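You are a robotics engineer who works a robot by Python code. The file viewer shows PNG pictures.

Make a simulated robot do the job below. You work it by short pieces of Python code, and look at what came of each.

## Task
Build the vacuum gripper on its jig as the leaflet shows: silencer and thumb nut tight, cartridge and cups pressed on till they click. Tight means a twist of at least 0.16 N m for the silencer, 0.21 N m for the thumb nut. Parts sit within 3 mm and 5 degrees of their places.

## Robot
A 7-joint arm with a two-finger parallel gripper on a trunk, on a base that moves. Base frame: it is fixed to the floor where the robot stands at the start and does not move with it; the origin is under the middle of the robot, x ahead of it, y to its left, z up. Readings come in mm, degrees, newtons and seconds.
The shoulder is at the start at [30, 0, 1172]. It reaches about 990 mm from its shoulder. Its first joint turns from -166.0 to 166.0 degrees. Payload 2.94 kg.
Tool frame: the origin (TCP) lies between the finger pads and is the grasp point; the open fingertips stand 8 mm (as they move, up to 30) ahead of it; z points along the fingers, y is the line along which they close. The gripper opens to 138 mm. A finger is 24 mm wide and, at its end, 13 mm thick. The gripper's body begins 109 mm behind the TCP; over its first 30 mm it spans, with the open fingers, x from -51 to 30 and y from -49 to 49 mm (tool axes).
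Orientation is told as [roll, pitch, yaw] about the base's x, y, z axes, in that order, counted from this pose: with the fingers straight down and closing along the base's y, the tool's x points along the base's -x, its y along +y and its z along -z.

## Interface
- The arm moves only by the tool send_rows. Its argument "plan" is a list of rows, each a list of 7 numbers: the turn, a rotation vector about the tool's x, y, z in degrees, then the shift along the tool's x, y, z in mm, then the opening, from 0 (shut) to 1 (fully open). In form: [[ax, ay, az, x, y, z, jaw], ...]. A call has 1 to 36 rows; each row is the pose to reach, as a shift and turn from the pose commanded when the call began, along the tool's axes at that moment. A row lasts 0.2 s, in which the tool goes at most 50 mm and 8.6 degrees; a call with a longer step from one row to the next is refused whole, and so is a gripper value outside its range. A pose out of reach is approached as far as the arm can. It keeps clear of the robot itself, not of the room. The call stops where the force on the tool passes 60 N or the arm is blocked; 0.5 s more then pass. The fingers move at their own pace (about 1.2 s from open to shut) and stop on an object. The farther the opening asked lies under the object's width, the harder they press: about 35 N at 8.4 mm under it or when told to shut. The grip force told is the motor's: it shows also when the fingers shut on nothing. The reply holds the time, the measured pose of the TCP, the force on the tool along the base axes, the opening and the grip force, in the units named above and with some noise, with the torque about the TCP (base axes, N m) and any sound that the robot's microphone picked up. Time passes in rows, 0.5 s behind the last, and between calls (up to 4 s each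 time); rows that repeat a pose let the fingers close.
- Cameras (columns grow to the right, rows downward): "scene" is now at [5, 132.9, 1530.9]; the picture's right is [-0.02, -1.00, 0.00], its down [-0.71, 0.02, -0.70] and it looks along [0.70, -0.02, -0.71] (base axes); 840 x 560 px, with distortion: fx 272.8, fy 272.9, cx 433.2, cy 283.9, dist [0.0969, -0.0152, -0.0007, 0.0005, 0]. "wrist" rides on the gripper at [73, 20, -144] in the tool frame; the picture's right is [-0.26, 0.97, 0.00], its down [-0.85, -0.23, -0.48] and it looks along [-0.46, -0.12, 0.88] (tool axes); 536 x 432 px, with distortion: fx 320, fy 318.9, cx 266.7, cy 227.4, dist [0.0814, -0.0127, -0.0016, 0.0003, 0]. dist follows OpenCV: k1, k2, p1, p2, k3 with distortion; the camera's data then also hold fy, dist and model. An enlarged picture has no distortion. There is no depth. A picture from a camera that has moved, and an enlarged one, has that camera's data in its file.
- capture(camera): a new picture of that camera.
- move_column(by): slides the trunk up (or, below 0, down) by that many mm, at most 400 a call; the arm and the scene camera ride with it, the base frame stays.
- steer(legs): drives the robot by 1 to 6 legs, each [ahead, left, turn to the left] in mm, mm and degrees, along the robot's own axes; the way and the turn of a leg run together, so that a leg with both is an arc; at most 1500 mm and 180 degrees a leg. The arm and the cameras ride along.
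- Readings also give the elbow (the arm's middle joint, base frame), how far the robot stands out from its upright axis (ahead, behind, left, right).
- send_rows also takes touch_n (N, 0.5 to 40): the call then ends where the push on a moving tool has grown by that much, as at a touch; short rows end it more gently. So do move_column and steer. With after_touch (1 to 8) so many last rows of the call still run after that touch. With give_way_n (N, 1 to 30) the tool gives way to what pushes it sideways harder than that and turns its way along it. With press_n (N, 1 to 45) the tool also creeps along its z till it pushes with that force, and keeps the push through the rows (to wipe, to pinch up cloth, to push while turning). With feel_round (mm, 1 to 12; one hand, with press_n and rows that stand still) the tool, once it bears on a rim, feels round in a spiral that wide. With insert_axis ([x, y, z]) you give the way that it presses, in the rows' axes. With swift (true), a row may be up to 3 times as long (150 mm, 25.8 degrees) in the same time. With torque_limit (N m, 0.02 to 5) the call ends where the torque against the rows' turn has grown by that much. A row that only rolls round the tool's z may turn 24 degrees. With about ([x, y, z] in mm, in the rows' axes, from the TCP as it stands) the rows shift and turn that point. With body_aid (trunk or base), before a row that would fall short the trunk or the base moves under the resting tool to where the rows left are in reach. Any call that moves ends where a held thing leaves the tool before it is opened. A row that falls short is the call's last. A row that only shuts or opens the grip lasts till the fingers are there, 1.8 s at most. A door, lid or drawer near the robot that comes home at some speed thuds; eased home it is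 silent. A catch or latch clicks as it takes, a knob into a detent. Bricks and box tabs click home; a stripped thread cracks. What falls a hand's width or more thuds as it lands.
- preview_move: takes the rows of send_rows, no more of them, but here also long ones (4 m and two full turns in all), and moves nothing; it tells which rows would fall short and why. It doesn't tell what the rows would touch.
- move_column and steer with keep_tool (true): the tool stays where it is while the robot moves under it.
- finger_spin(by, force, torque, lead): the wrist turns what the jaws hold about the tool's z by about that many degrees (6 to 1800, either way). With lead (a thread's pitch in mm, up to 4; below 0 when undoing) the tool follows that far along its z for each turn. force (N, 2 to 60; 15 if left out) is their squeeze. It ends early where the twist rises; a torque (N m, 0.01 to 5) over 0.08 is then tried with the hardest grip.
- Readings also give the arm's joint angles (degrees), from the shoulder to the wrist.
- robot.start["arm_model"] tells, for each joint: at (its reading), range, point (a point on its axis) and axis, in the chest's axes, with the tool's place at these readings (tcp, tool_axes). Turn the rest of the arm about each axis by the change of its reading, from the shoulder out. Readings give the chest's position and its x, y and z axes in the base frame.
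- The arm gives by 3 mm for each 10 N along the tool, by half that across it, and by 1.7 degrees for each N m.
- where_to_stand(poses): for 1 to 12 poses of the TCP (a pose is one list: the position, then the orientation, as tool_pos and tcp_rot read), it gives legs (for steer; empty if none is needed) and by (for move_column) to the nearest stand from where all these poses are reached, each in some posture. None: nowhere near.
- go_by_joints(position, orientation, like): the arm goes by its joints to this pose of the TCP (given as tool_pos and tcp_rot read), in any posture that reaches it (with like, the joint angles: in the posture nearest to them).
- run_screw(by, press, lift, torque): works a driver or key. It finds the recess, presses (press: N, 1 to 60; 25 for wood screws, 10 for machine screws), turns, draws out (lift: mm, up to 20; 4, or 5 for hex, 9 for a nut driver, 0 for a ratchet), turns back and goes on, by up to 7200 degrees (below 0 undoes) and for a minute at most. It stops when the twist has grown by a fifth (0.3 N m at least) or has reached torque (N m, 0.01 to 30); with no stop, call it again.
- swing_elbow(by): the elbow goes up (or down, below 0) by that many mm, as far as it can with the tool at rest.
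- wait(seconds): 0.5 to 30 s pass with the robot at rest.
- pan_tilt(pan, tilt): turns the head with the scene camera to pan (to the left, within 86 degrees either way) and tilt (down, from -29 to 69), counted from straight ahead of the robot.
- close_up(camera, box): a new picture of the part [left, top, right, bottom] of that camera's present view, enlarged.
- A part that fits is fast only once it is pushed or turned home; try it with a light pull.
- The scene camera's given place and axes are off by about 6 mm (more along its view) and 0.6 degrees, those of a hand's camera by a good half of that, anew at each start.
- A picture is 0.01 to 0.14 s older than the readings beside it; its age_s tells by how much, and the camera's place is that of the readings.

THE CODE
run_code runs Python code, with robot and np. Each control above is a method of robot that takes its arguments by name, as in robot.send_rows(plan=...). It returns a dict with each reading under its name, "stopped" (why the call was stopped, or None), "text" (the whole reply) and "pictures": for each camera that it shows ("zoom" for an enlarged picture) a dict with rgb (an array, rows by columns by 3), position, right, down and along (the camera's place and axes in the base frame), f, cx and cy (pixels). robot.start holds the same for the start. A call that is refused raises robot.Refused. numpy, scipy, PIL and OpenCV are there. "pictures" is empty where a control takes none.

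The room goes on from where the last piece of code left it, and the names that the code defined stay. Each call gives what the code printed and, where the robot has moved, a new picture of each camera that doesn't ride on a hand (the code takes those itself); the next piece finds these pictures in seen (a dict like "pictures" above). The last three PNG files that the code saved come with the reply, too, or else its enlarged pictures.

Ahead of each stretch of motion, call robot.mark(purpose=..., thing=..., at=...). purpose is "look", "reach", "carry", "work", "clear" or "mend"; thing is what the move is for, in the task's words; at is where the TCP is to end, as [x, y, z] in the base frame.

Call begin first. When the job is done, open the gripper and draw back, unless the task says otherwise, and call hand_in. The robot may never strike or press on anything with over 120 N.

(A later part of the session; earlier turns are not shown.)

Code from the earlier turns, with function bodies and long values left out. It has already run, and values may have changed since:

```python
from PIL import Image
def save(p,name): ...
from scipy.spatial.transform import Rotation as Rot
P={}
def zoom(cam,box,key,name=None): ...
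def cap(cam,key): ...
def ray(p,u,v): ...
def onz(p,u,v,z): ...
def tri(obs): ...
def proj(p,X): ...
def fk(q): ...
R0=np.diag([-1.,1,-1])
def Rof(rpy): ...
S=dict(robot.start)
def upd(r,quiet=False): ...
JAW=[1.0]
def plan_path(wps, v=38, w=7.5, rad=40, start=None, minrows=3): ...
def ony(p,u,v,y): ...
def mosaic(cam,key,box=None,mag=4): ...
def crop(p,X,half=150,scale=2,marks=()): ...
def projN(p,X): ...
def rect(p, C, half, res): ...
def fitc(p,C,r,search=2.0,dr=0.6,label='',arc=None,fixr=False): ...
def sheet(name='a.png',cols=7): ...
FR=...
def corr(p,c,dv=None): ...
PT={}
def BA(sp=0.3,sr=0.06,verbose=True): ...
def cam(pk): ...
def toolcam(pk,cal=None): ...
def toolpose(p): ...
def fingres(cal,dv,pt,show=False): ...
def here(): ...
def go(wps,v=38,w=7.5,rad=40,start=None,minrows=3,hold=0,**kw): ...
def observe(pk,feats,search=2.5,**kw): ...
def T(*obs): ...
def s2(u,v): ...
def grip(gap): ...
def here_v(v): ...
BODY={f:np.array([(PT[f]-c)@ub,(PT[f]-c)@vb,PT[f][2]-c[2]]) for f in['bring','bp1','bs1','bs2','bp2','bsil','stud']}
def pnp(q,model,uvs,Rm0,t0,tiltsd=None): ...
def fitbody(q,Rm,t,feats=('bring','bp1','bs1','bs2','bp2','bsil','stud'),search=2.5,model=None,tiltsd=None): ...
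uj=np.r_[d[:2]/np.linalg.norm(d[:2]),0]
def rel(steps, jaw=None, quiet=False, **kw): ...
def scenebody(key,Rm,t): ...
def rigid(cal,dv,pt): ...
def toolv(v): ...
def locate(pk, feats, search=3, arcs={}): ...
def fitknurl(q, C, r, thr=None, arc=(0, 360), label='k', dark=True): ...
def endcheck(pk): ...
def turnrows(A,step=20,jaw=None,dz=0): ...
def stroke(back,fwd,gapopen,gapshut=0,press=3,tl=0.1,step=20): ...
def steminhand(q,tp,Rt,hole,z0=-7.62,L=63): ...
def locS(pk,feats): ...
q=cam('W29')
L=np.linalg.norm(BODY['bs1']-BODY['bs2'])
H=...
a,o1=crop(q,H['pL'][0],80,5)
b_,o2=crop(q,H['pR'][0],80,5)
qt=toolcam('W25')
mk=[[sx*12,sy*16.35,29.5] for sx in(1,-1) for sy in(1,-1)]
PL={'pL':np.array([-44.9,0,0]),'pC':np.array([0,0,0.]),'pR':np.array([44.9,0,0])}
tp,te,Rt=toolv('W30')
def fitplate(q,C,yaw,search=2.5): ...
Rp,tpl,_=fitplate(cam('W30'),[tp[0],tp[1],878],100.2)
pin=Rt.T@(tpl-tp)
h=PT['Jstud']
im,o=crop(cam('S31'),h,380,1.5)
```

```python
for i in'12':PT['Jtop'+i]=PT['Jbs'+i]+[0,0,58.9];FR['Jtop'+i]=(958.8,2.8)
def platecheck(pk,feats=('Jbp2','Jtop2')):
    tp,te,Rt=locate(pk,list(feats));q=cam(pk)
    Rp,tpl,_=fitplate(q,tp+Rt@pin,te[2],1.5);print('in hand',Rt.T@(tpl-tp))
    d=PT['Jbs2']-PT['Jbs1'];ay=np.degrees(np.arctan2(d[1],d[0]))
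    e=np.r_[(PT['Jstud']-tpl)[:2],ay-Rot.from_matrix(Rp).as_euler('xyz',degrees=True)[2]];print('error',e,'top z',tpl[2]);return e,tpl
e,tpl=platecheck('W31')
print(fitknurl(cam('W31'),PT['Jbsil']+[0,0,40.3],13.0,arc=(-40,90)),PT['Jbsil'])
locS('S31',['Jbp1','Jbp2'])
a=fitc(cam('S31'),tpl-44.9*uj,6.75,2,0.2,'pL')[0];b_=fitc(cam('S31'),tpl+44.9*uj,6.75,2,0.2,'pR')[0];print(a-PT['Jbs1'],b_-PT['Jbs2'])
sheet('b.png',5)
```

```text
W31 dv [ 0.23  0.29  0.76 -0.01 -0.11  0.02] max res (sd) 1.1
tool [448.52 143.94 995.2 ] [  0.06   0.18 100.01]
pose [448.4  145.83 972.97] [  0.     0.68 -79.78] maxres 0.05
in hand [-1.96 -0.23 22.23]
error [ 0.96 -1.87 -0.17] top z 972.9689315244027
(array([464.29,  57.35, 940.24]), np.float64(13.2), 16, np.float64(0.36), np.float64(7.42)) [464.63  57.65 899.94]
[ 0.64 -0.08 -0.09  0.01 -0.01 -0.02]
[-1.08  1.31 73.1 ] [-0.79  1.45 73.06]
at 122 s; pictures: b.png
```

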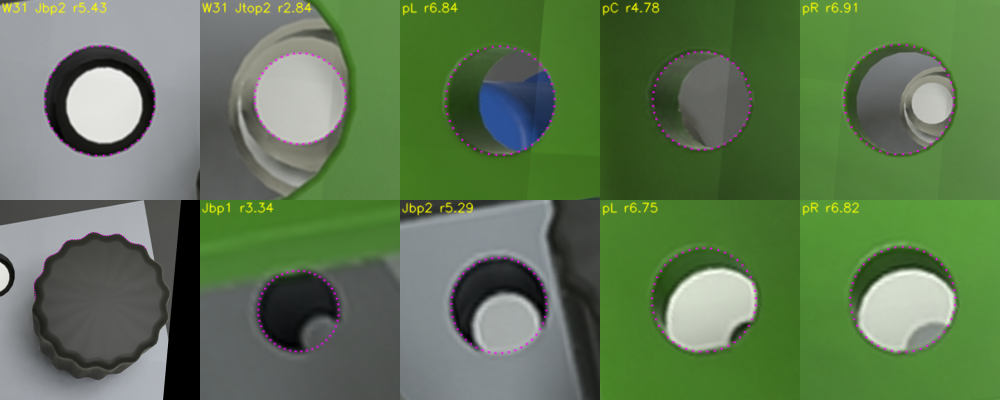

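```python
rel([[0.45,-0.7,-3,-.05],[0.85,-1.35,-9,-.1],[0.85,-1.35,-13,-.1]])
mosaic('wrist','W32',[170,30,370,330],5)
e,tpl=platecheck('W32');sheet('b.png')
```

```text
clock: 123.1 | tool_pos: [450.1, 144.1, 981.1] | tcp_rot: [-0.1, 0.1, 99.8] | force: [-0.2, 0.4, -0.8] | ft_torque: [-0.03, 0.04, 0.01] | finger_gap: 32.2 | grasp_force: 35.0 | joint angles: [-37.8, 14.2, 0.4, 128.8, -0.4, 37.0, -51.2] | joints allow a turn about the tool's z of: [280.0, -180.0]
cam-tool [450.75 143.8  982.06] [-0.07  0.13 99.74]
W32 dv [-0.72 -0.44  0.91 -0.05 -0.08  0.02] max res (sd) 1.5
tool [450.21 143.23 982.92] [-0.14  0.19 99.75]
pose [450.17 145.08 960.77] [  0.     0.56 -80.1 ] maxres 0.05
in hand [-1.91 -0.22 22.14]
error [-0.82 -1.12  0.14] top z 960.7720249863331
at 123 s; pictures: scene, b.png
```

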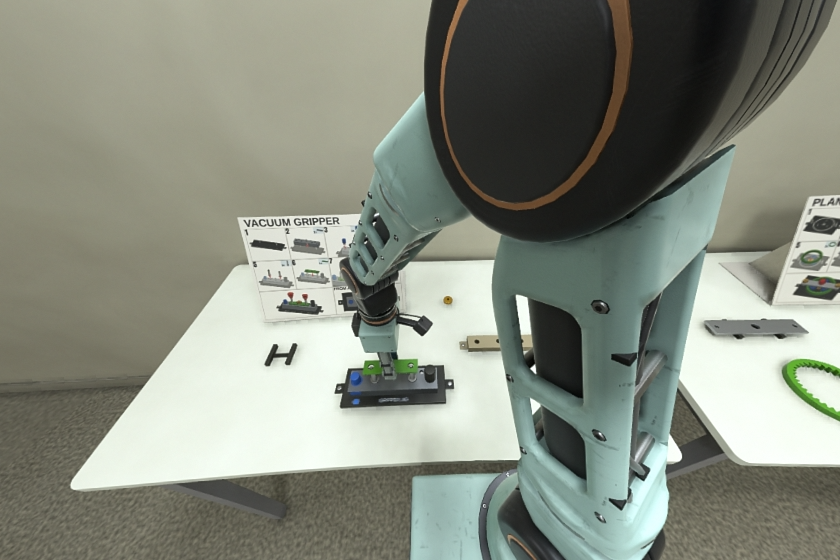

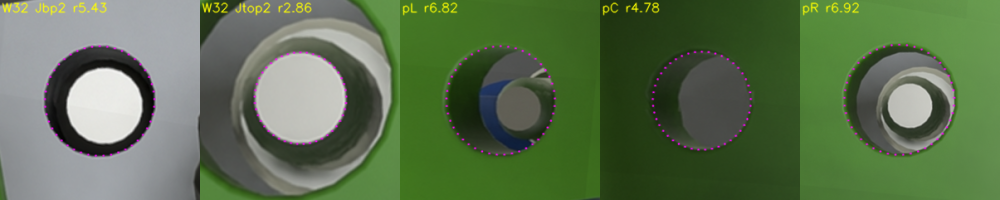

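```python
rel([[-0.6,-0.85,-z,0.08] for z in(1,3,5.5,9,14,19,24,28,31,34,38,43,47,50,52,53.5)],touch_n=7)
mosaic('wrist','W33',[150,0,400,390],5)
Image.fromarray(P['W33']['rgb'][:1950,750:2000]).resize((750,1170),Image.LANCZOS).save('a.png')
```

```text
clock: 127.0 | tool_pos: [448.3, 141.4, 931.0] | tcp_rot: [-0.1, 0.1, 99.8] | force: [0.0, -0.4, 0.0] | ft_torque: [0.04, -0.01, 0.0] | finger_gap: 32.2 | grasp_force: 35.2 | joint angles: [-37.6, 21.2, 0.7, 130.7, -0.9, 28.1, -50.7] | joints allow a turn about the tool's z of: [280.0, -180.0] | stopped in row 16: the force on the tool changed by as much as was asked; the commanded pose now lies on the row's line, as far along as the tool got
cam-tool [449.13 142.99 930.56] [-0.13  0.15 99.8 ]
at 127 s; pictures: scene, a.png
```

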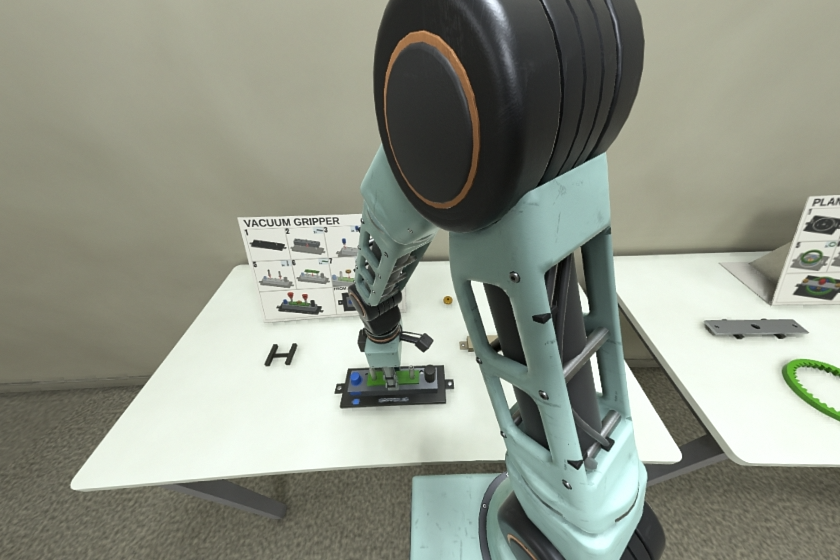

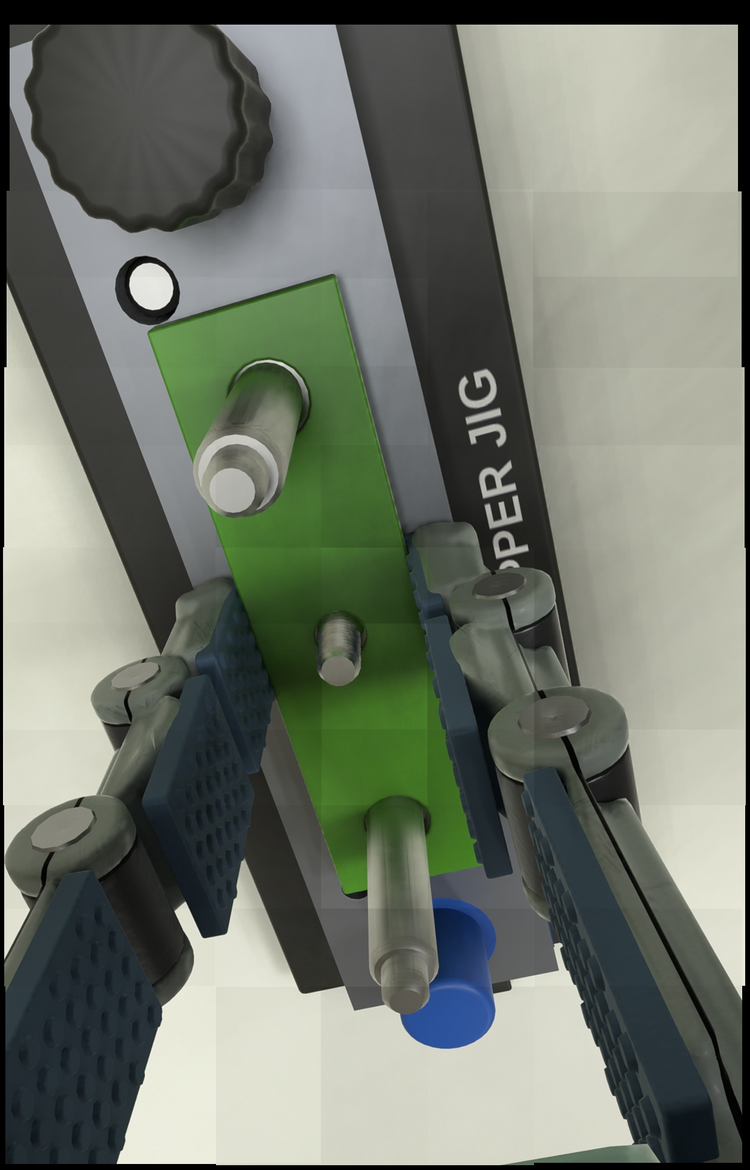

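```python
robot.mark(purpose='clear',thing='green plate',at=[449,143,1005])
grip(46)
mosaic('wrist','W34',[130,0,400,390],5)
tp,te,Rt=locate('W34',['Jbp2','Jstud','Jtop1','Jtop2']);sheet('b.png')
n=PT['nut'];print(n)
robot.mark(purpose='reach',thing='thumb nut',at=[float(n[0]),float(n[1]),892])
go([([tp[0],tp[1],1008],100,48),([610,55,1005],100,50),([n[0],n[1],975],100,50),([n[0],n[1],930],100,50)],rad=[22,70,30],start=(tp,te*[.5,.5,1]))
mosaic('wrist','W35',[170,100,370,300],5)
a,o=crop(cam('W35'),n,200,2)
mosaic('scene','S35',[400,270,500,340],6)
b_,o2=crop(cam('S35'),n,50,8);print(o,o2);Image.fromarray(np.hstack([a,b_])).save('a.png')
im,o=crop(toolcam('W33'),[0,0,5],450,1.3);print(o);Image.fromarray(im).save('c.png')
```

```text
clock: 127.5 | tool_pos: [448.3, 141.3, 931.0] | tcp_rot: [-0.1, 0.1, 99.8] | force: [0.2, 0.9, 0.4] | mean force: [-0.02, 0.31, -0.15] | ft_torque: [-0.01, 0.02, 0.03] | finger_gap: 46.4 | grasp_force: 0.0 | joint angles: [-37.6, 21.2, 0.7, 130.7, -0.9, 28.1, -50.7] | joints allow a turn about the tool's z of: [280.0, -180.0]
W34 dv [-0.23 -0.79  0.47 -0.12 -0.07  0.  ] max res (sd) 3.1
tool [448.95 141.87 930.77] [-0.17  0.28 99.8 ]
[744.89  43.85 874.01]
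clock: 130.7 | tool_pos: [743.8, 43.6, 930.8] | tcp_rot: [-0.1, -0.1, 99.9] | force: [0.3, -0.5, 0.6] | ft_torque: [0.0, -0.01, 0.05] | finger_gap: 49.2 | grasp_force: 0.2 | joint angles: [-10.3, 44.1, -4.3, 87.2, 4.1, 48.9, -85.3] | joints allow a turn about the tool's z of: [290.0, -130.0]
cam-tool [745.1   44.85 930.98] [-0.02 -0.05 99.85]
(1118, 725) (2636, 1744)
(861, 662)
at 131 s; pictures: scene, b.png, a.png, c.png
```

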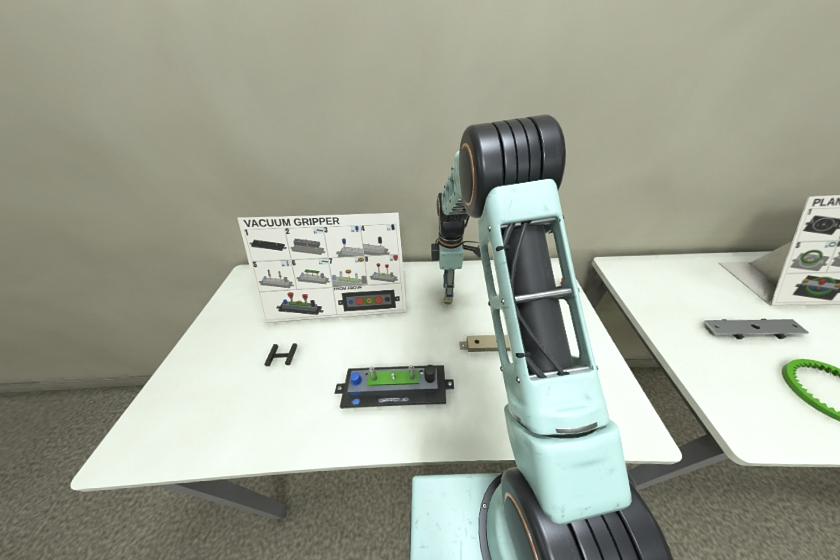

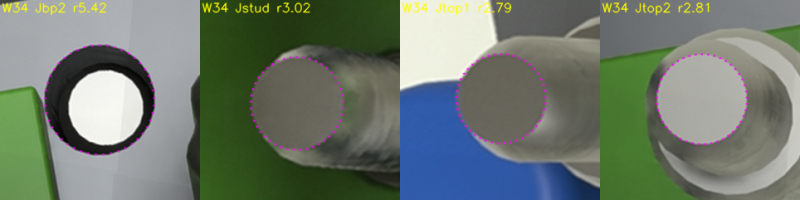

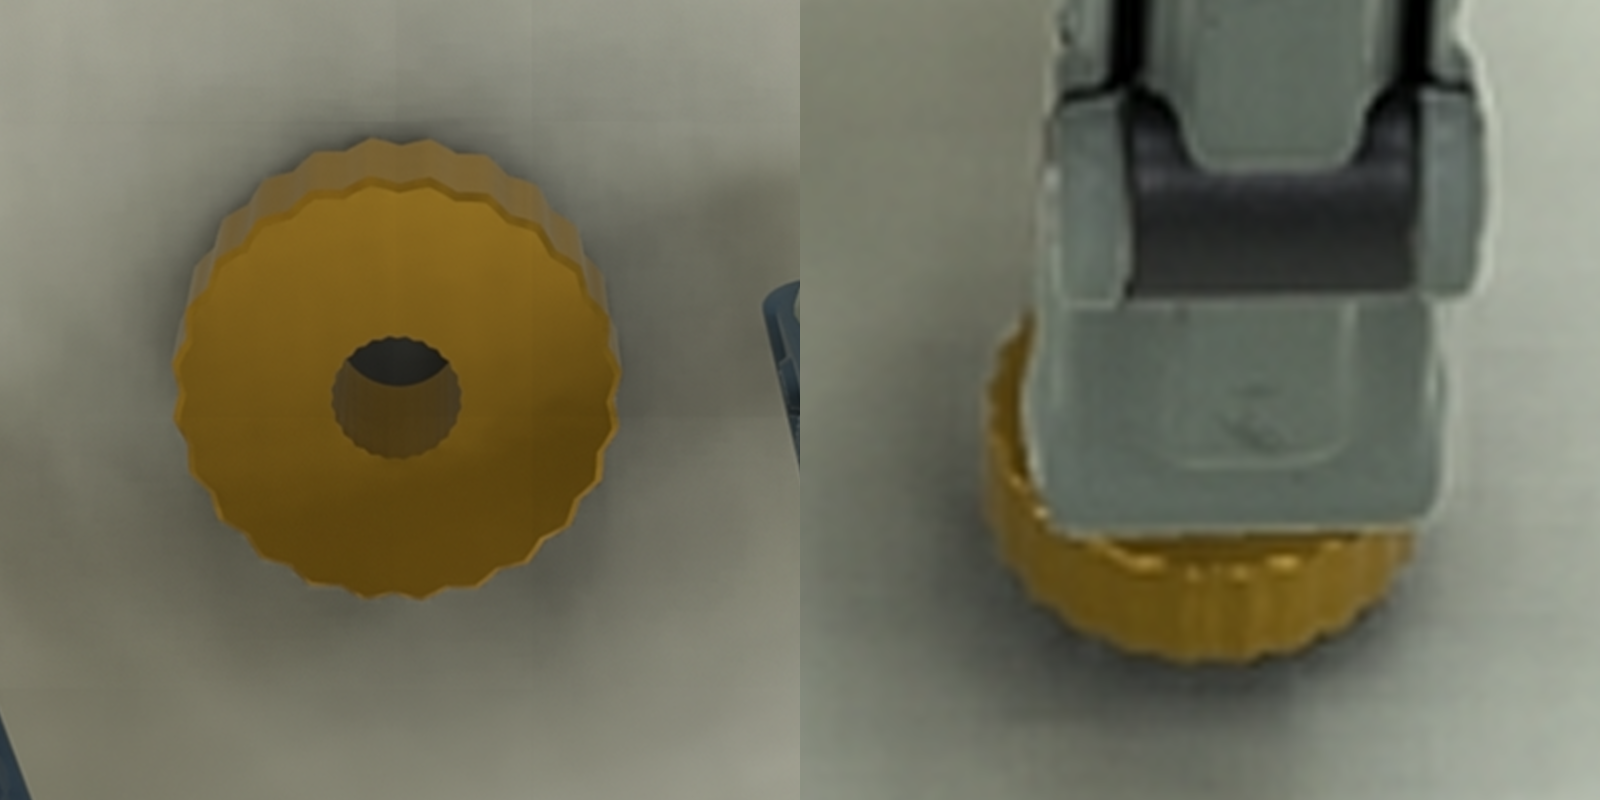

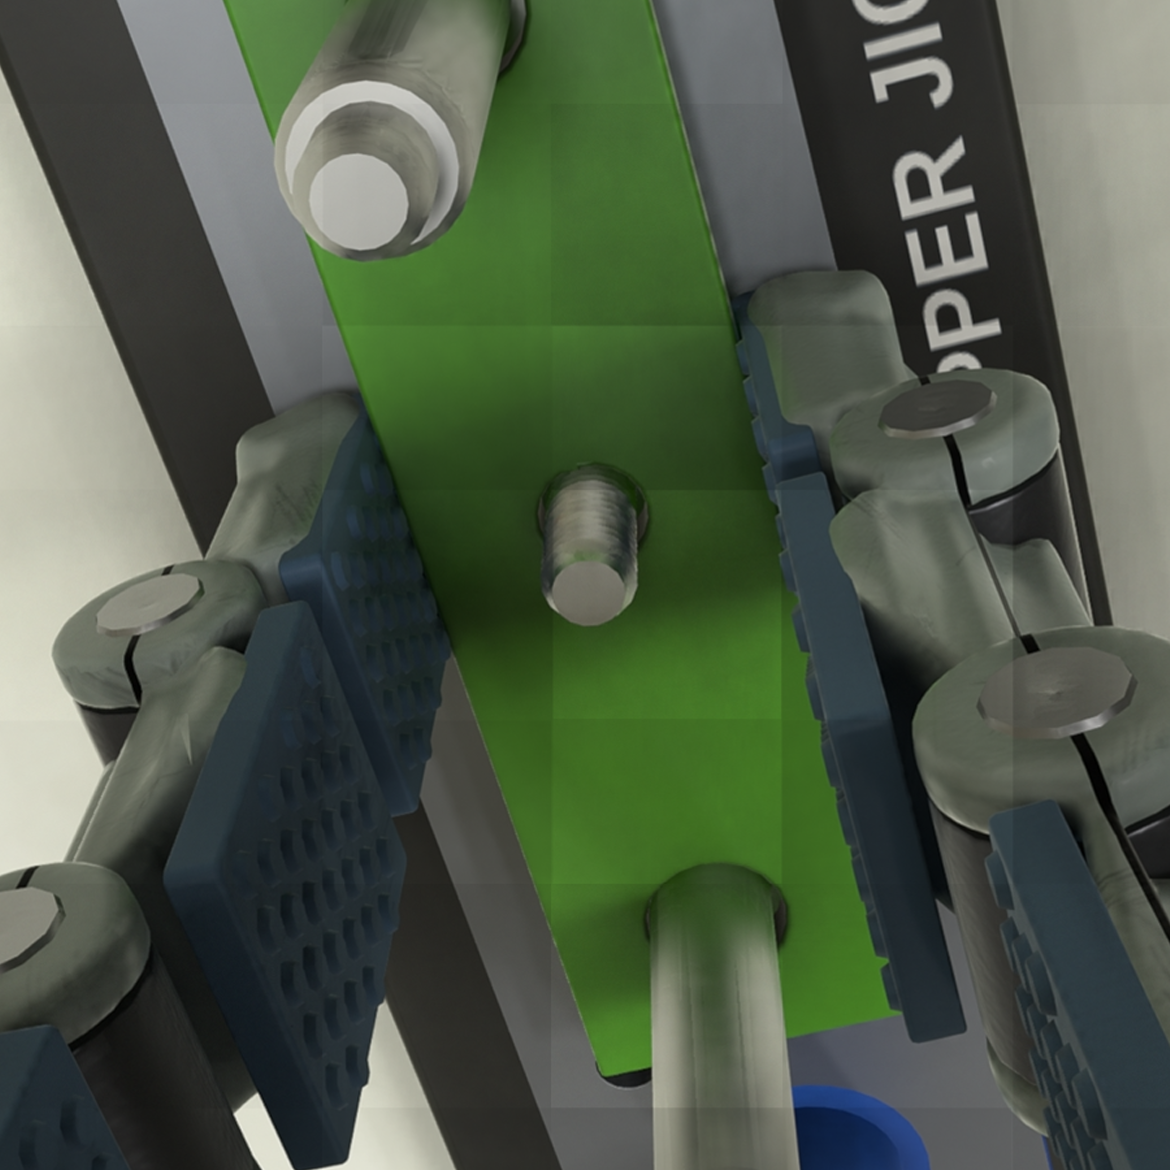

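```python
qt=toolcam('W33')
def sym(q,uvL,uvR):
    A=[];b=[]
    for uv,sy in((uvL,-1),(uvR,1)):
        o,d=ray(q,*uv);M=np.eye(3)-np.outer(d,d);A.append(M@np.diag([1,sy,1.]));b.append(M@o)
    return np.linalg.lstsq(np.vstack(A),np.concatenate(b),rcond=None)[0]
cv=lambda u,v:(861+u/1.3,662+v/1.3)
print('knuckle1',sym(qt,cv(150,603),cv(937,407)),'outer',sym(qt,cv(55,650),cv(1056,415)),'knuckle2',sym(qt,cv(2,925),cv(1057,688)),'tip outer',sym(qt,cv(238,440),cv(880,278)))
q=cam('W35');tp,te,Rt=toolv('W35')
C=fitc(q,n,4.2,2,0.3,'nut');print(C,fitknurl(q,C[0]-[0,0,0.6],14.7,arc=(20,180)),fitknurl(q,C[0]-[0,0,10],14.7,arc=(215,345)),fitc(q,C[0]-[0,0,14],4.2,1,0,'low',arc=[(55,135)],fixr=True));sheet('b.png');print(tp)
```

```text
knuckle1 [13.37 29.43 -7.9 ] outer [11.64 37.21 -9.18] knuckle2 [ 12.72  30.58 -46.32] tip outer [11.84 28.71 25.02]
(array([745.17,  43.61, 874.01]), np.float64(4.248496451952003), np.float64(0.03567410856295605)) (array([745.27,  43.77, 873.41]), np.float64(14.31), 24, np.float64(0.23), np.float64(1.03)) (array([745.86,  40.84, 864.01]), np.float64(11.38), 13, np.float64(0.62), np.float64(9.38)) (array([745.19,  43.73, 860.01]), np.float64(4.2), np.float64(0.005019255188908487))
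[745.1   44.85 930.98]
at 131 s; pictures: b.png
```

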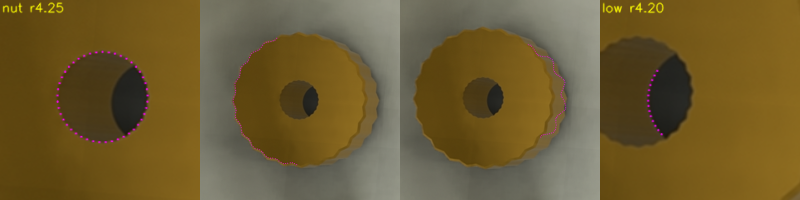

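```python
go([([745.15,43.75,893.3],100,43)],v=16,start=(tp,te*[.5,.5,1]))
grip(0)
mosaic('wrist','W36',[190,130,340,280],5)
def nutinhand(pk):
    q=toolcam(pk)
    # look in a frame turned so that 'up' is minus tool z
    q2=dict(q);q2.update({k:R0@q[k] for k in('position','right','down','along')})
    C=fitc(q2,[0,0,-19.3],4.25,3,0.3,'nut');K=fitknurl(q2,C[0]-[0,0,0.6],14.3,arc=(-65,45));L=fitc(q2,C[0]-[0,0,13.7],4.2,1,0,'low',arc=[(-45,25)],fixr=True)
    print('nut top',R0@C[0],C[1],'knurl',R0@K[0],K[1:],'low',R0@L[0]);return R0@C[0]
nin=nutinhand('W36')
assert abs(S['finger_gap']-29.5)<2
t0,e0=here();h=PT['Jstud']
robot.mark(purpose='carry',thing='thumb nut',at=[float(h[0]),float(h[1]),948])
go([([t0[0],t0[1],945],100,None),([610,55,1008],100,None),([h[0],h[1],1010],100,None),([h[0],h[1],967],100,None)],rad=[25,60,18],start=(t0,e0*[.5,.5,1]))
mosaic('wrist','W37',[130,0,400,390],5)
Image.fromarray(P['W37']['rgb'][:1950,650:2000]).resize((810,1170),Image.LANCZOS).save('a.png')
nin=nutinhand('W37');sheet('b.png')
```

```text
clock: 132.2 | tool_pos: [743.1, 44.5, 891.9] | tcp_rot: [-0.1, -0.1, 99.9] | force: [0.4, -0.4, 0.1] | ft_torque: [-0.02, 0.0, -0.01] | finger_gap: 44.0 | grasp_force: 0.1 | joint angles: [-9.9, 47.7, -3.7, 87.7, 4.0, 44.8, -85.3] | joints allow a turn about the tool's z of: [290.0, -130.0]
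cam-tool [745.3   44.53 892.12] [-0.08 -0.07 99.89]
clock: 132.9 | tool_pos: [743.1, 44.6, 891.8] | tcp_rot: [0.0, -0.2, 100.4] | force: [0.3, -0.3, -0.1] | mean force: [0.18, 0.02, -0.21] | ft_torque: [-0.01, 0.01, -0.01] | finger_gap: 30.2 | grasp_force: 34.5 | joint angles: [-9.8, 47.7, -3.6, 87.7, 3.9, 44.8, -85.7] | joints allow a turn about the tool's z of: [290.0, -130.0]
nut top [ 0.83 -0.14 19.3 ] 4.260767178404734 knurl [ 0.77 -0.26 19.9 ] (np.float64(14.43), 24, np.float64(0.25), np.float64(5.72)) low [ 0.88 -0.15 33.  ]
clock: 135.9 | tool_pos: [448.3, 143.5, 967.0] | tcp_rot: [0.0, -0.1, 99.8] | force: [0.2, -0.5, -0.3] | ft_torque: [-0.01, -0.01, -0.01] | finger_gap: 30.2 | grasp_force: 34.9 | joint angles: [-35.7, 16.2, 2.7, 129.5, -1.2, 34.3, -50.6] | joints allow a turn about the tool's z of: [280.0, -180.0]
cam-tool [450.43 143.2  966.84] [ 0.08 -0.05 99.86]
nut top [ 0.86 -0.14 19.3 ] 4.264352475977943 knurl [ 0.68 -0.23 19.9 ] (np.float64(14.34), 24, np.float64(0.23), np.float64(5.4)) low [ 0.85 -0.16 33.  ]
at 136 s; pictures: scene, a.png, b.png
```

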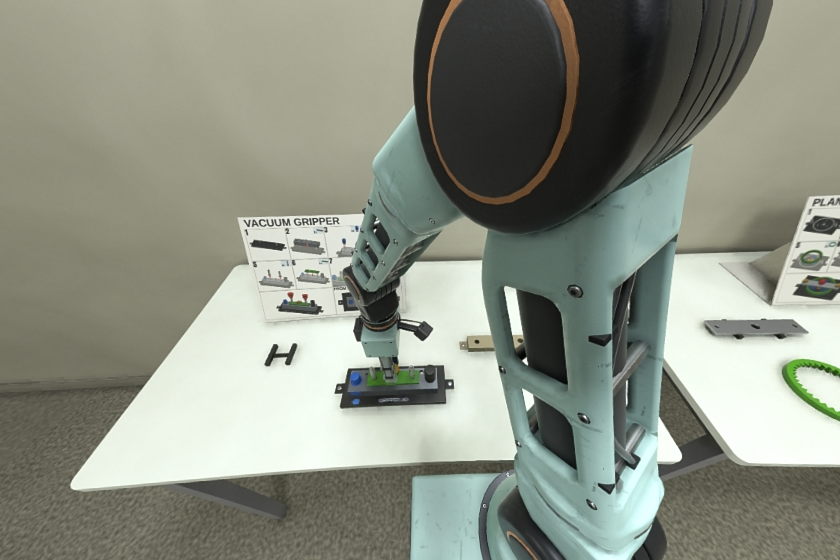

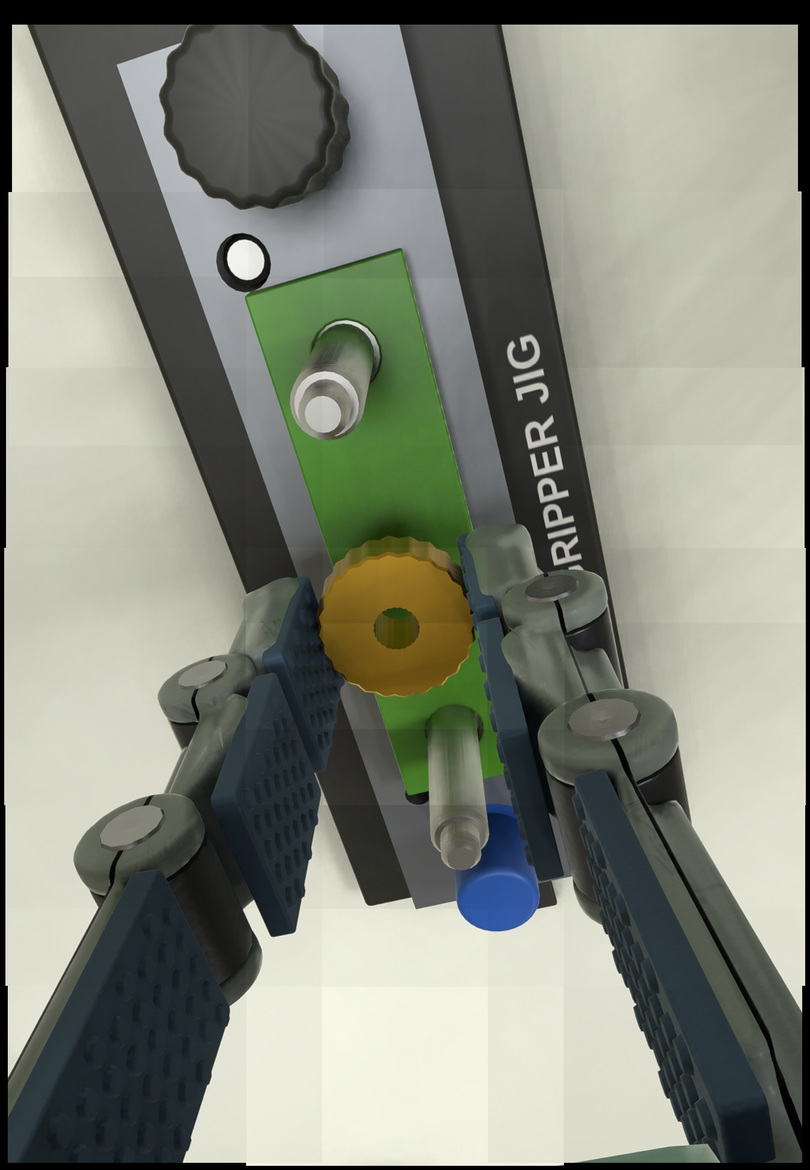

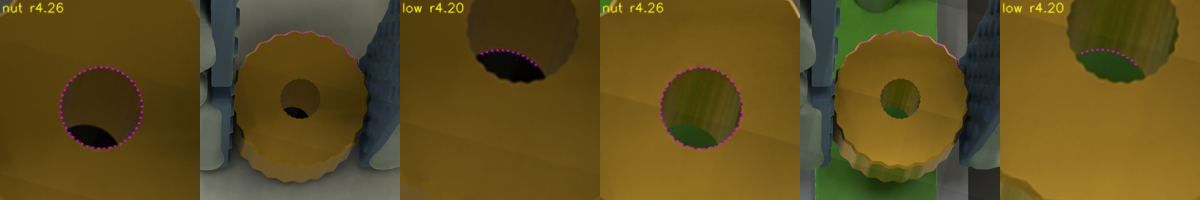

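```python
locate('W34',['Jbp2','Jstud'])
for f in('Jtop1','Jtop2'):
    C=fitc(cam('W34'),PT[f],2.8,1.5,0.2,f)[0];print(f,C-PT[f]);PT[f]=C
tp,te,Rt=locate('W37',['Jbp2','Jtop1','Jtop2'])
nb=np.array([1.0,-0.15,32.7]);e=h-(tp+Rt@nb);print(e)
assert np.linalg.norm(e[:2])<4
rel([[e[0]*.4,e[1]*.4,-3],[e[0]*.8,e[1]*.85,-8]])
mosaic('wrist','W38',[170,50,370,360],5)
tp,te,Rt=locate('W38',['Jbp2','Jtop1','Jtop2']);e=h-(tp+Rt@nb);print(e);sheet('b.png',5)
```

```text
W34 dv [ 0.14 -1.01 -0.07 -0.02  0.01 -0.05] max res (sd) 0.4
tool [449.19 141.88 930.34] [-0.11  0.18 99.75]
Jtop1 [ 0.38 -0.46  0.  ]
Jtop2 [ 0.2  -0.31  0.  ]
W37 dv [-0.25  0.11 -0.89 -0.02  0.   -0.01] max res (sd) 0.2
tool [450.17 143.26 965.92] [ 0.09 -0.03 99.86]
[ -1.08   1.65 -10.32]
clock: 136.8 | tool_pos: [448.1, 144.2, 957.9] | tcp_rot: [0.0, -0.1, 99.8] | force: [0.5, 0.3, -0.9] | ft_torque: [0.0, 0.0, 0.02] | finger_gap: 30.2 | grasp_force: 34.7 | joint angles: [-35.9, 17.4, 2.7, 129.7, -1.4, 32.9, -50.3] | joints allow a turn about the tool's z of: [280.0, -180.0]
cam-tool [450.08 144.09 958.64] [ 0.06 -0.05 99.79]
W38 dv [-0.68  0.14 -0.75 -0.02 -0.01  0.06] max res (sd) 0.3
tool [449.34 144.19 957.87] [ 0.06 -0.03 99.85]
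[-0.27  0.73 -2.27]
at 137 s; pictures: scene, b.png
```

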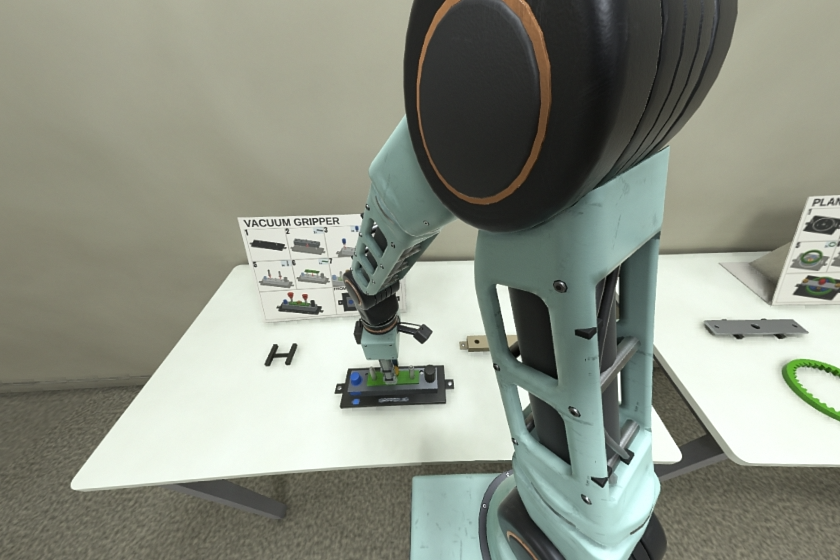

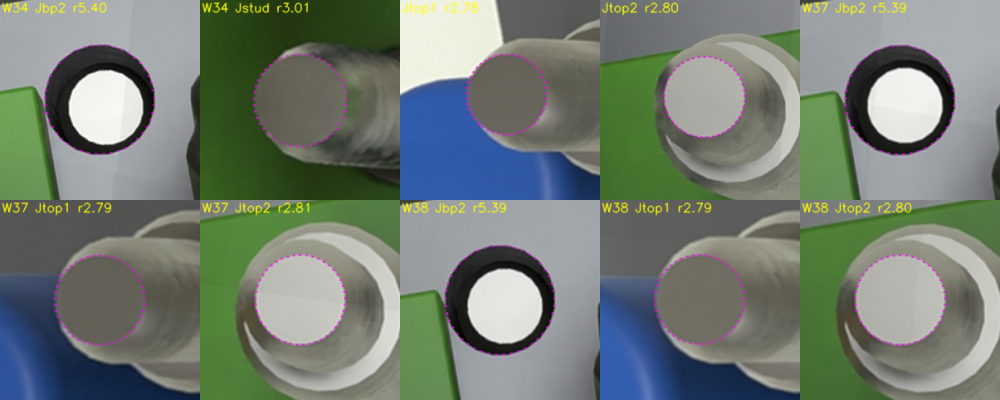

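```python
rel([[-0.25,0.7,0]]*8,press_n=5)
mosaic('wrist','W39',[170,30,370,380],5)
tp,te,Rt=locate('W39',['Jbp2','Jtop1','Jtop2']);e=h-(tp+Rt@nb);print(e);nutinhand('W39');sheet('b.png',6)
```

```text
clock: 138.6 | tool_pos: [448.1, 144.7, 948.3] | tcp_rot: [0.1, -0.1, 99.8] | force: [-1.0, -0.4, 6.0] | mean force: [0.03, 0.25, -0.18] | ft_torque: [-0.07, 0.08, -0.01] | finger_gap: 30.2 | grasp_force: 35.3 | joint angles: [-35.9, 19.1, 2.7, 129.8, -1.5, 31.2, -50.0] | joints allow a turn about the tool's z of: [280.0, -180.0]
cam-tool [448.32 144.63 947.1 ] [ 0.09  0.05 99.88]
W39 dv [ 0.77  0.49 -0.01  0.04  0.02 -0.05] max res (sd) 0.4
tool [449.12 145.2  947.13] [ 0.1   0.02 99.83]
[-0.02 -0.26  8.47]
nut top [ 0.9  -0.12 19.3 ] 4.263451231770142 knurl [ 0.27 -0.19 19.9 ] (np.float64(14.08), 23, np.float64(0.27), np.float64(6.15)) low [-0.19  0.63 33.  ]
at 139 s; pictures: scene, b.png
```

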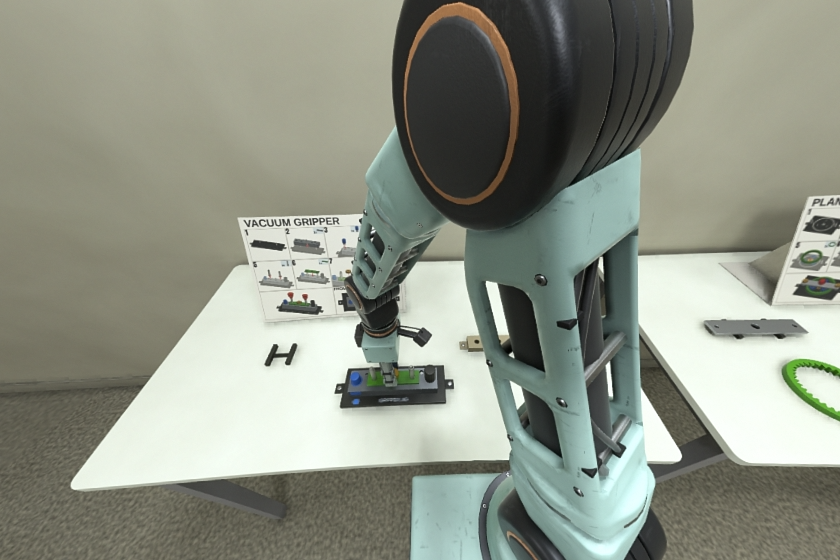

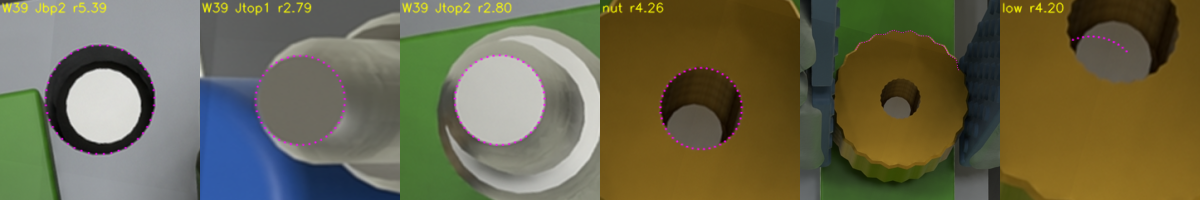

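```python
robot.mark(purpose='work',thing='thumb nut',at=[449.3,144,942.5])
def brief(r):print(r['clock'],r['tool_pos'],r['tcp_rot'],'F',r['force'],'T',r['ft_torque'],r['finger_gap'],r['grasp_force'],r['stopped'],[l for l in r['text'].split('\n') if 'heard' in l])
brief(upd(robot.send_rows(plan=turnrows(52.3,14),press_n=5,torque_limit=0.12,about=[1.0,-0.15,0]),True))
def nutstroke(shift=(0,0,0),A=105,step=18,tl=0.11,gs=26):
    rows=[[0,0,0,0,0,0,38/138.]];tr=turnrows(-A,22,38)
    for i,rw in enumerate(tr):
        rw[3:6]=[float(x*(i+1)/len(tr)) for x in shift];rows.append(rw)
    rows.append(rows[-1][:6]+[gs/138.])
    r=upd(robot.send_rows(plan=rows),True);brief(r);JAW[0]=gs/138.
    if r['stopped']:return r
    r=upd(robot.send_rows(plan=turnrows(A,step,dz=A/360*1.4),torque_limit=tl),True);brief(r);return r
r=nutstroke((1.0,-0.15,-max(0,S['force'][2])*0.38))
if not r['stopped']:r=nutstroke()
mosaic('wrist','W40',[0,0,536,390],5)
Image.fromarray(P['W40']['rgb']).resize((1072,864),Image.LANCZOS).save('a.png')
```

```text
140.0 [448.0, 145.0, 947.2] [0.0, -0.1, 47.7] F [1.0, -1.1, 4.8] T [-0.02, 0.02, 0.02] 30.2 34.8 None []
143.0 [447.3, 144.7, 948.1] [-0.2, -0.4, 152.9] F [-0.2, -0.5, -0.5] T [-0.04, -0.01, 0.02] 29.3 10.2 None []
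144.8 [446.8, 144.5, 947.6] [0.1, 0.1, 47.4] F [-2.6, 0.2, 0.0] T [-0.07, 0.05, 0.01] 29.3 9.7 None []
147.8 [447.5, 144.6, 948.4] [0.0, -0.1, 152.9] F [1.1, 0.1, 0.1] T [0.02, -0.01, 0.0] 29.9 12.7 None []
149.6 [447.3, 143.8, 947.5] [0.2, 0.0, 47.4] F [-1.3, -0.1, 2.5] T [-0.02, 0.03, 0.0] 29.9 13.0 None []
at 150 s; pictures: scene, a.png
```

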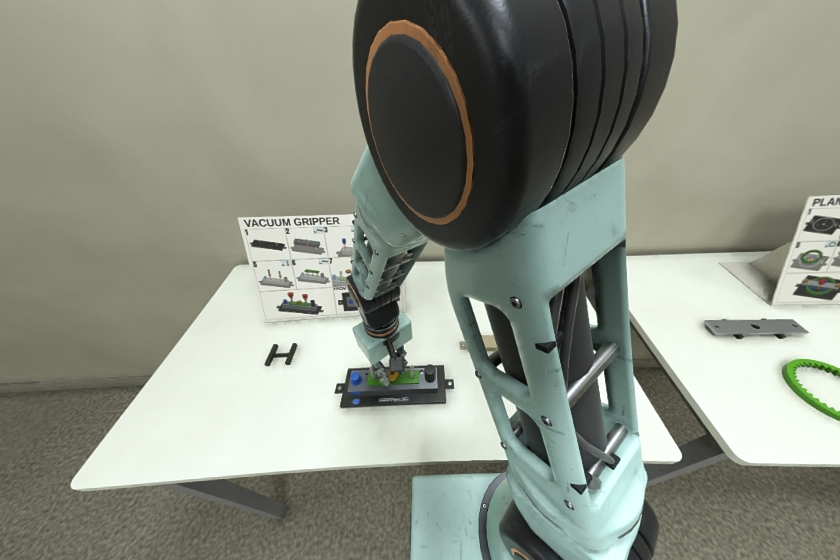

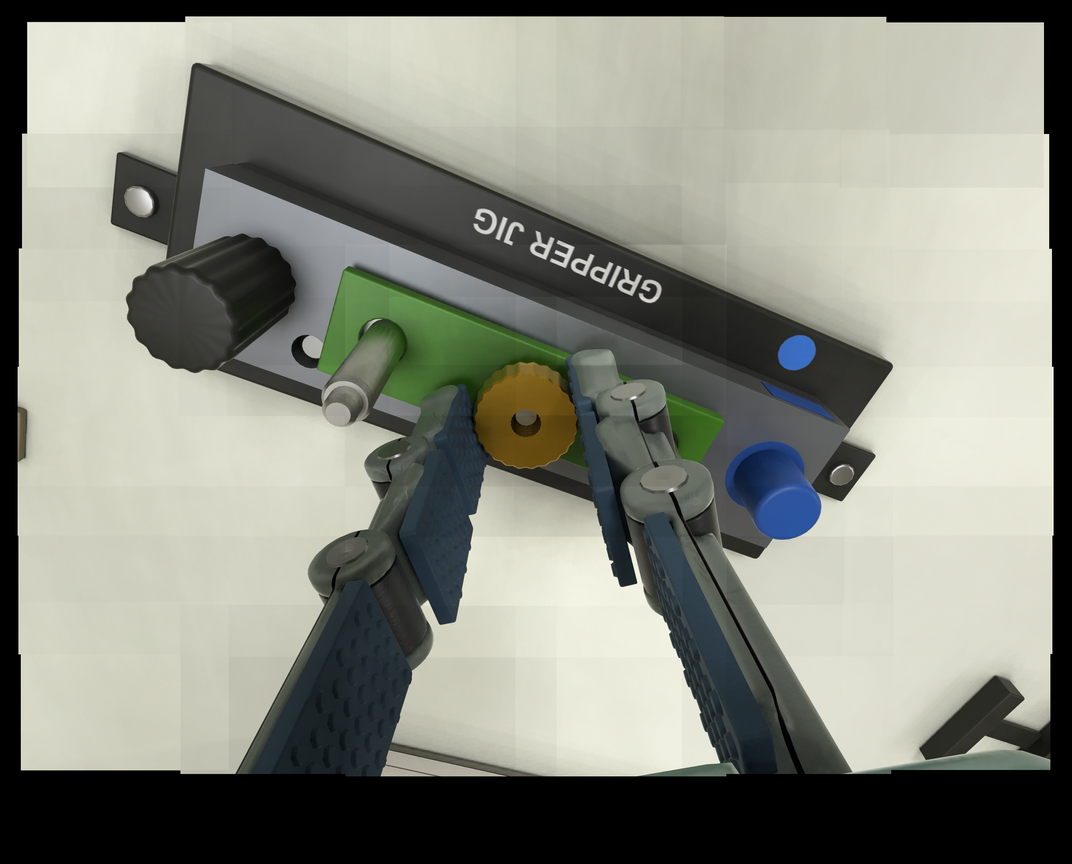

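```python
def nutheight(pk):
    # height of the nut's top over the stud's tip, from parallax
    q=cam(pk);tp,te,Rt=toolv(pk);h=PT['Jstud'];az=np.degrees(np.arctan2(*(h-q['position'])[1::-1]))
    A=fitc(q,np.r_[tp[:2],926],4.26,3,0.2,'hole')[0]
    B=fitc(q,np.r_[tp[:2],h[2]],3.0,1.8,0,'stud',arc=[(az-80,az+80)],fixr=True)[0]
    o=q['position'];d=A-o;t=((B-o)[:2]@d[:2])/(d[:2]@d[:2]);X=o+t*d
    print(pk,'nut top over stud tip %.2f'%(X[2]-h[2]),'side',np.linalg.norm((X-B)[:2]).round(2),'in tool',Rt.T@(X-tp));return X[2]-h[2]
locate('W40',['Jtop2']);nutheight('W39');nutheight('W40');sheet('b.png')
```

```text
W40 dv [-0.23 -0.43 -0.11 -0.01  0.01 -0.01] max res (sd) 0.1
tool [448.94 143.68 947.19] [ 0.19 -0.05 47.43]
W39 nut top over stud tip 5.66 side 0.02 in tool [ 1.23 -0.01 18.57]
W40 nut top over stud tip 4.78 side 0.0 in tool [-0.63 -0.09 19.51]
at 150 s; pictures: b.png
```

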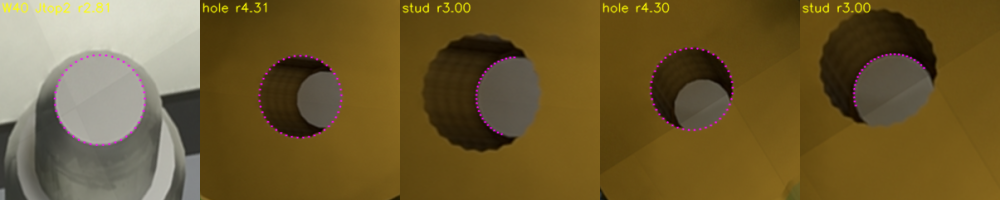

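```python
def nutstroke(shift=(0,0,0),A=105,step=18,tl=0.11,gs=25.5):
    rows=[[0,0,0,0,0,0,38/138.]];tr=turnrows(-A,22,38)
    for i,rw in enumerate(tr):
        rw[3:6]=[float(x*(i+1)/len(tr)) for x in shift];rows.append(rw)
    rows.append(rows[-1][:6]+[gs/138.])
    r=upd(robot.send_rows(plan=rows),True);brief(r);JAW[0]=gs/138.
    if r['stopped']:return r
    r=upd(robot.send_rows(plan=turnrows(A,step,dz=A/360*1.25),torque_limit=tl),True);brief(r);return r
for i in range(7):
    r=nutstroke((-0.4,0,0.4) if i==0 else (0,0,0))
    if r['stopped'] or abs(r['ft_torque'][2])>0.08 or np.abs(r['force']).max()>9 or abs(r['tcp_rot'][2]-47.5)>2:break
mosaic('wrist','W41',[150,130,370,280],5)
locate('W41',['Jtop2']);nutheight('W41');sheet('b.png')
```

```text
152.1 [447.7, 142.7, 946.2] [-0.2, -0.2, 152.5] F [0.4, -0.3, -0.7] T [0.0, 0.01, 0.02] 29.2 11.1 None []
154.0 [447.1, 144.7, 944.3] [0.3, -0.1, 47.5] F [-2.4, -1.8, -0.1] T [-0.01, -0.04, 0.07] 29.2 11.0 None []
156.5 [448.7, 144.4, 945.2] [-0.1, -0.3, 152.7] F [0.1, -1.7, -0.3] T [-0.03, 0.01, 0.03] 29.8 13.1 None []
158.3 [447.4, 145.1, 945.0] [0.1, -0.1, 47.5] F [-1.1, 0.1, 0.7] T [-0.01, -0.02, 0.04] 29.8 13.5 None []
160.8 [448.5, 144.3, 944.1] [0.1, 0.0, 152.4] F [0.6, -1.4, -0.4] T [-0.01, 0.03, 0.0] 29.2 12.8 None []
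162.6 [447.8, 144.4, 944.3] [0.2, -0.2, 47.6] F [-1.8, -0.3, -0.1] T [0.03, 0.0, -0.02] 29.2 12.0 None []
165.3 [448.4, 145.1, 944.1] [-0.1, 0.2, 152.6] F [0.0, 0.0, 0.4] T [-0.02, -0.02, 0.02] 30.0 14.0 None []
167.1 [448.3, 144.7, 944.8] [0.0, -0.1, 47.5] F [-1.0, 4.2, 0.6] T [0.05, 0.03, 0.01] 30.0 13.6 None []
169.6 [448.3, 144.3, 945.3] [0.0, 0.0, 153.0] F [0.0, -0.2, -0.1] T [-0.02, 0.04, 0.0] 29.2 11.8 None []
171.4 [448.0, 144.2, 944.9] [0.0, -0.1, 47.4] F [-0.1, -0.4, -0.1] T [0.01, 0.0, 0.02] 29.2 11.6 None []
174.1 [448.7, 144.5, 944.8] [0.0, 0.1, 152.9] F [0.3, 0.1, 0.3] T [-0.05, 0.02, -0.03] 29.8 14.2 None []
175.9 [448.9, 144.4, 944.4] [0.0, -0.2, 47.4] F [2.2, -0.8, 0.4] T [-0.02, -0.05, -0.02] 29.8 13.3 None []
178.4 [449.1, 144.1, 944.7] [0.0, -0.1, 152.6] F [-0.1, 0.8, -0.5] T [-0.01, -0.01, 0.0] 29.3 12.1 None []
180.2 [448.7, 144.0, 944.3] [0.0, 0.2, 47.2] F [-2.7, -0.1, -0.6] T [-0.04, -0.01, 0.04] 29.3 12.0 None []
W41 dv [-0.71 -0.64 -0.36 -0.01  0.02 -0.01] max res (sd) 0.1
tool [449.41 143.9  943.11] [-0.01  0.1  47.2 ]
W41 nut top over stud tip 2.43 side 0.0 in tool [-0.26 -0.06 17.78]
at 180 s; pictures: scene, b.png
```

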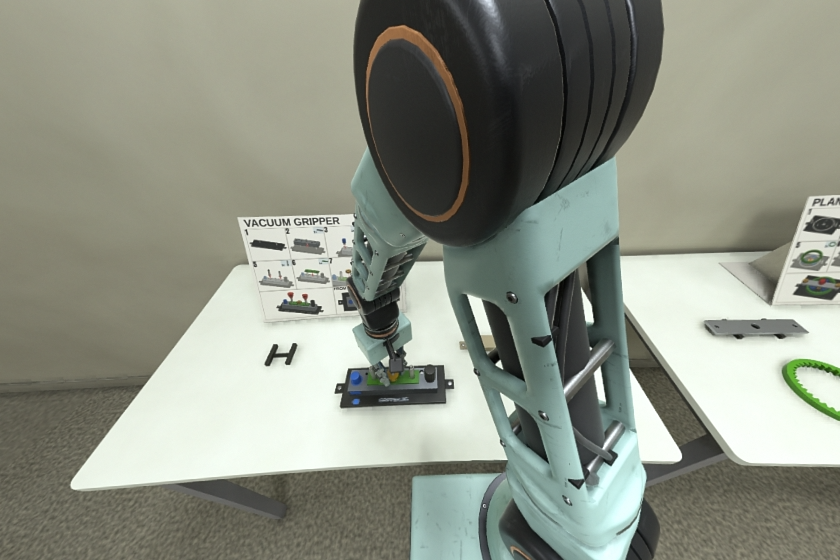

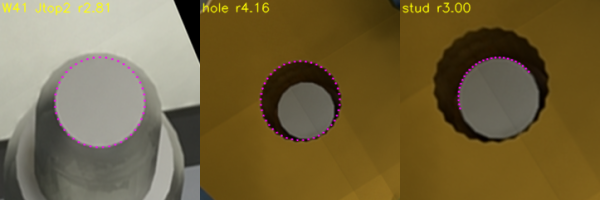

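```python
for i in range(6):
    r=nutstroke((0,0,-0.4) if i==0 else (0,0,0),step=14)
    if r['stopped'] or abs(r['ft_torque'][2])>0.09 or np.abs(r['force']).max()>9 or abs(r['tcp_rot'][2]-47.5)>2:break
print(r['text'].split('\n')[-1])
mosaic('wrist','W42',[0,0,536,390],5)
Image.fromarray(P['W42']['rgb']).resize((1072,864),Image.LANCZOS).save('a.png')
nutheight('W42');sheet('b.png')
```

```text
182.7 [448.7, 144.4, 944.8] [0.0, 0.1, 152.4] F [-0.4, 0.0, 0.8] T [0.03, 0.01, 0.02] 30.0 13.1 None []
184.9 [448.9, 144.4, 944.4] [0.0, 0.1, 47.5] F [0.1, -0.1, 0.4] T [-0.03, -0.04, 0.02] 30.0 13.9 None []
187.4 [447.8, 144.5, 943.0] [0.0, 0.1, 152.7] F [0.2, 0.5, -0.1] T [-0.01, -0.02, 0.04] 29.1 12.1 None []
189.6 [447.6, 144.4, 942.6] [0.0, 0.2, 47.5] F [-1.7, -0.2, 0.9] T [-0.03, 0.04, 0.0] 29.1 11.6 None []
192.3 [448.8, 144.4, 941.5] [-0.1, 0.1, 152.5] F [0.3, 0.0, 0.0] T [-0.01, -0.02, -0.02] 30.2 14.1 None []
194.6 [447.6, 144.8, 942.0] [0.0, 0.1, 47.6] F [0.1, -0.7, 0.2] T [-0.01, -0.01, -0.04] 30.2 13.7 None []
197.2 [447.9, 145.1, 942.3] [-0.3, -0.3, 152.8] F [-1.0, -0.5, 0.6] T [-0.04, -0.04, 0.02] 29.5 12.5 None []
199.4 [447.8, 145.0, 941.8] [0.1, -0.3, 47.7] F [-0.3, 0.0, 0.2] T [0.0, 0.01, 0.05] 29.5 12.0 None []
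202.1 [447.9, 145.1, 942.1] [0.1, -0.2, 152.4] F [0.5, 0.0, 0.2] T [-0.02, 0.02, -0.03] 29.8 13.6 None []
203.4 [447.6, 145.0, 941.6] [-0.1, -0.4, 121.5] F [-0.1, -0.6, -0.1] T [0.0, 0.02, -0.05] 29.3 12.7 stopped in row 4: the torque grew by the amount asked; the commanded pose is now the measured one []
stopped in row 4: the torque grew by the amount asked; the commanded pose is now the measured one
W42 nut top over stud tip 0.72 side 0.01 in tool [-0.21 -0.18 17.97]
at 203 s; pictures: scene, a.png, b.png
```

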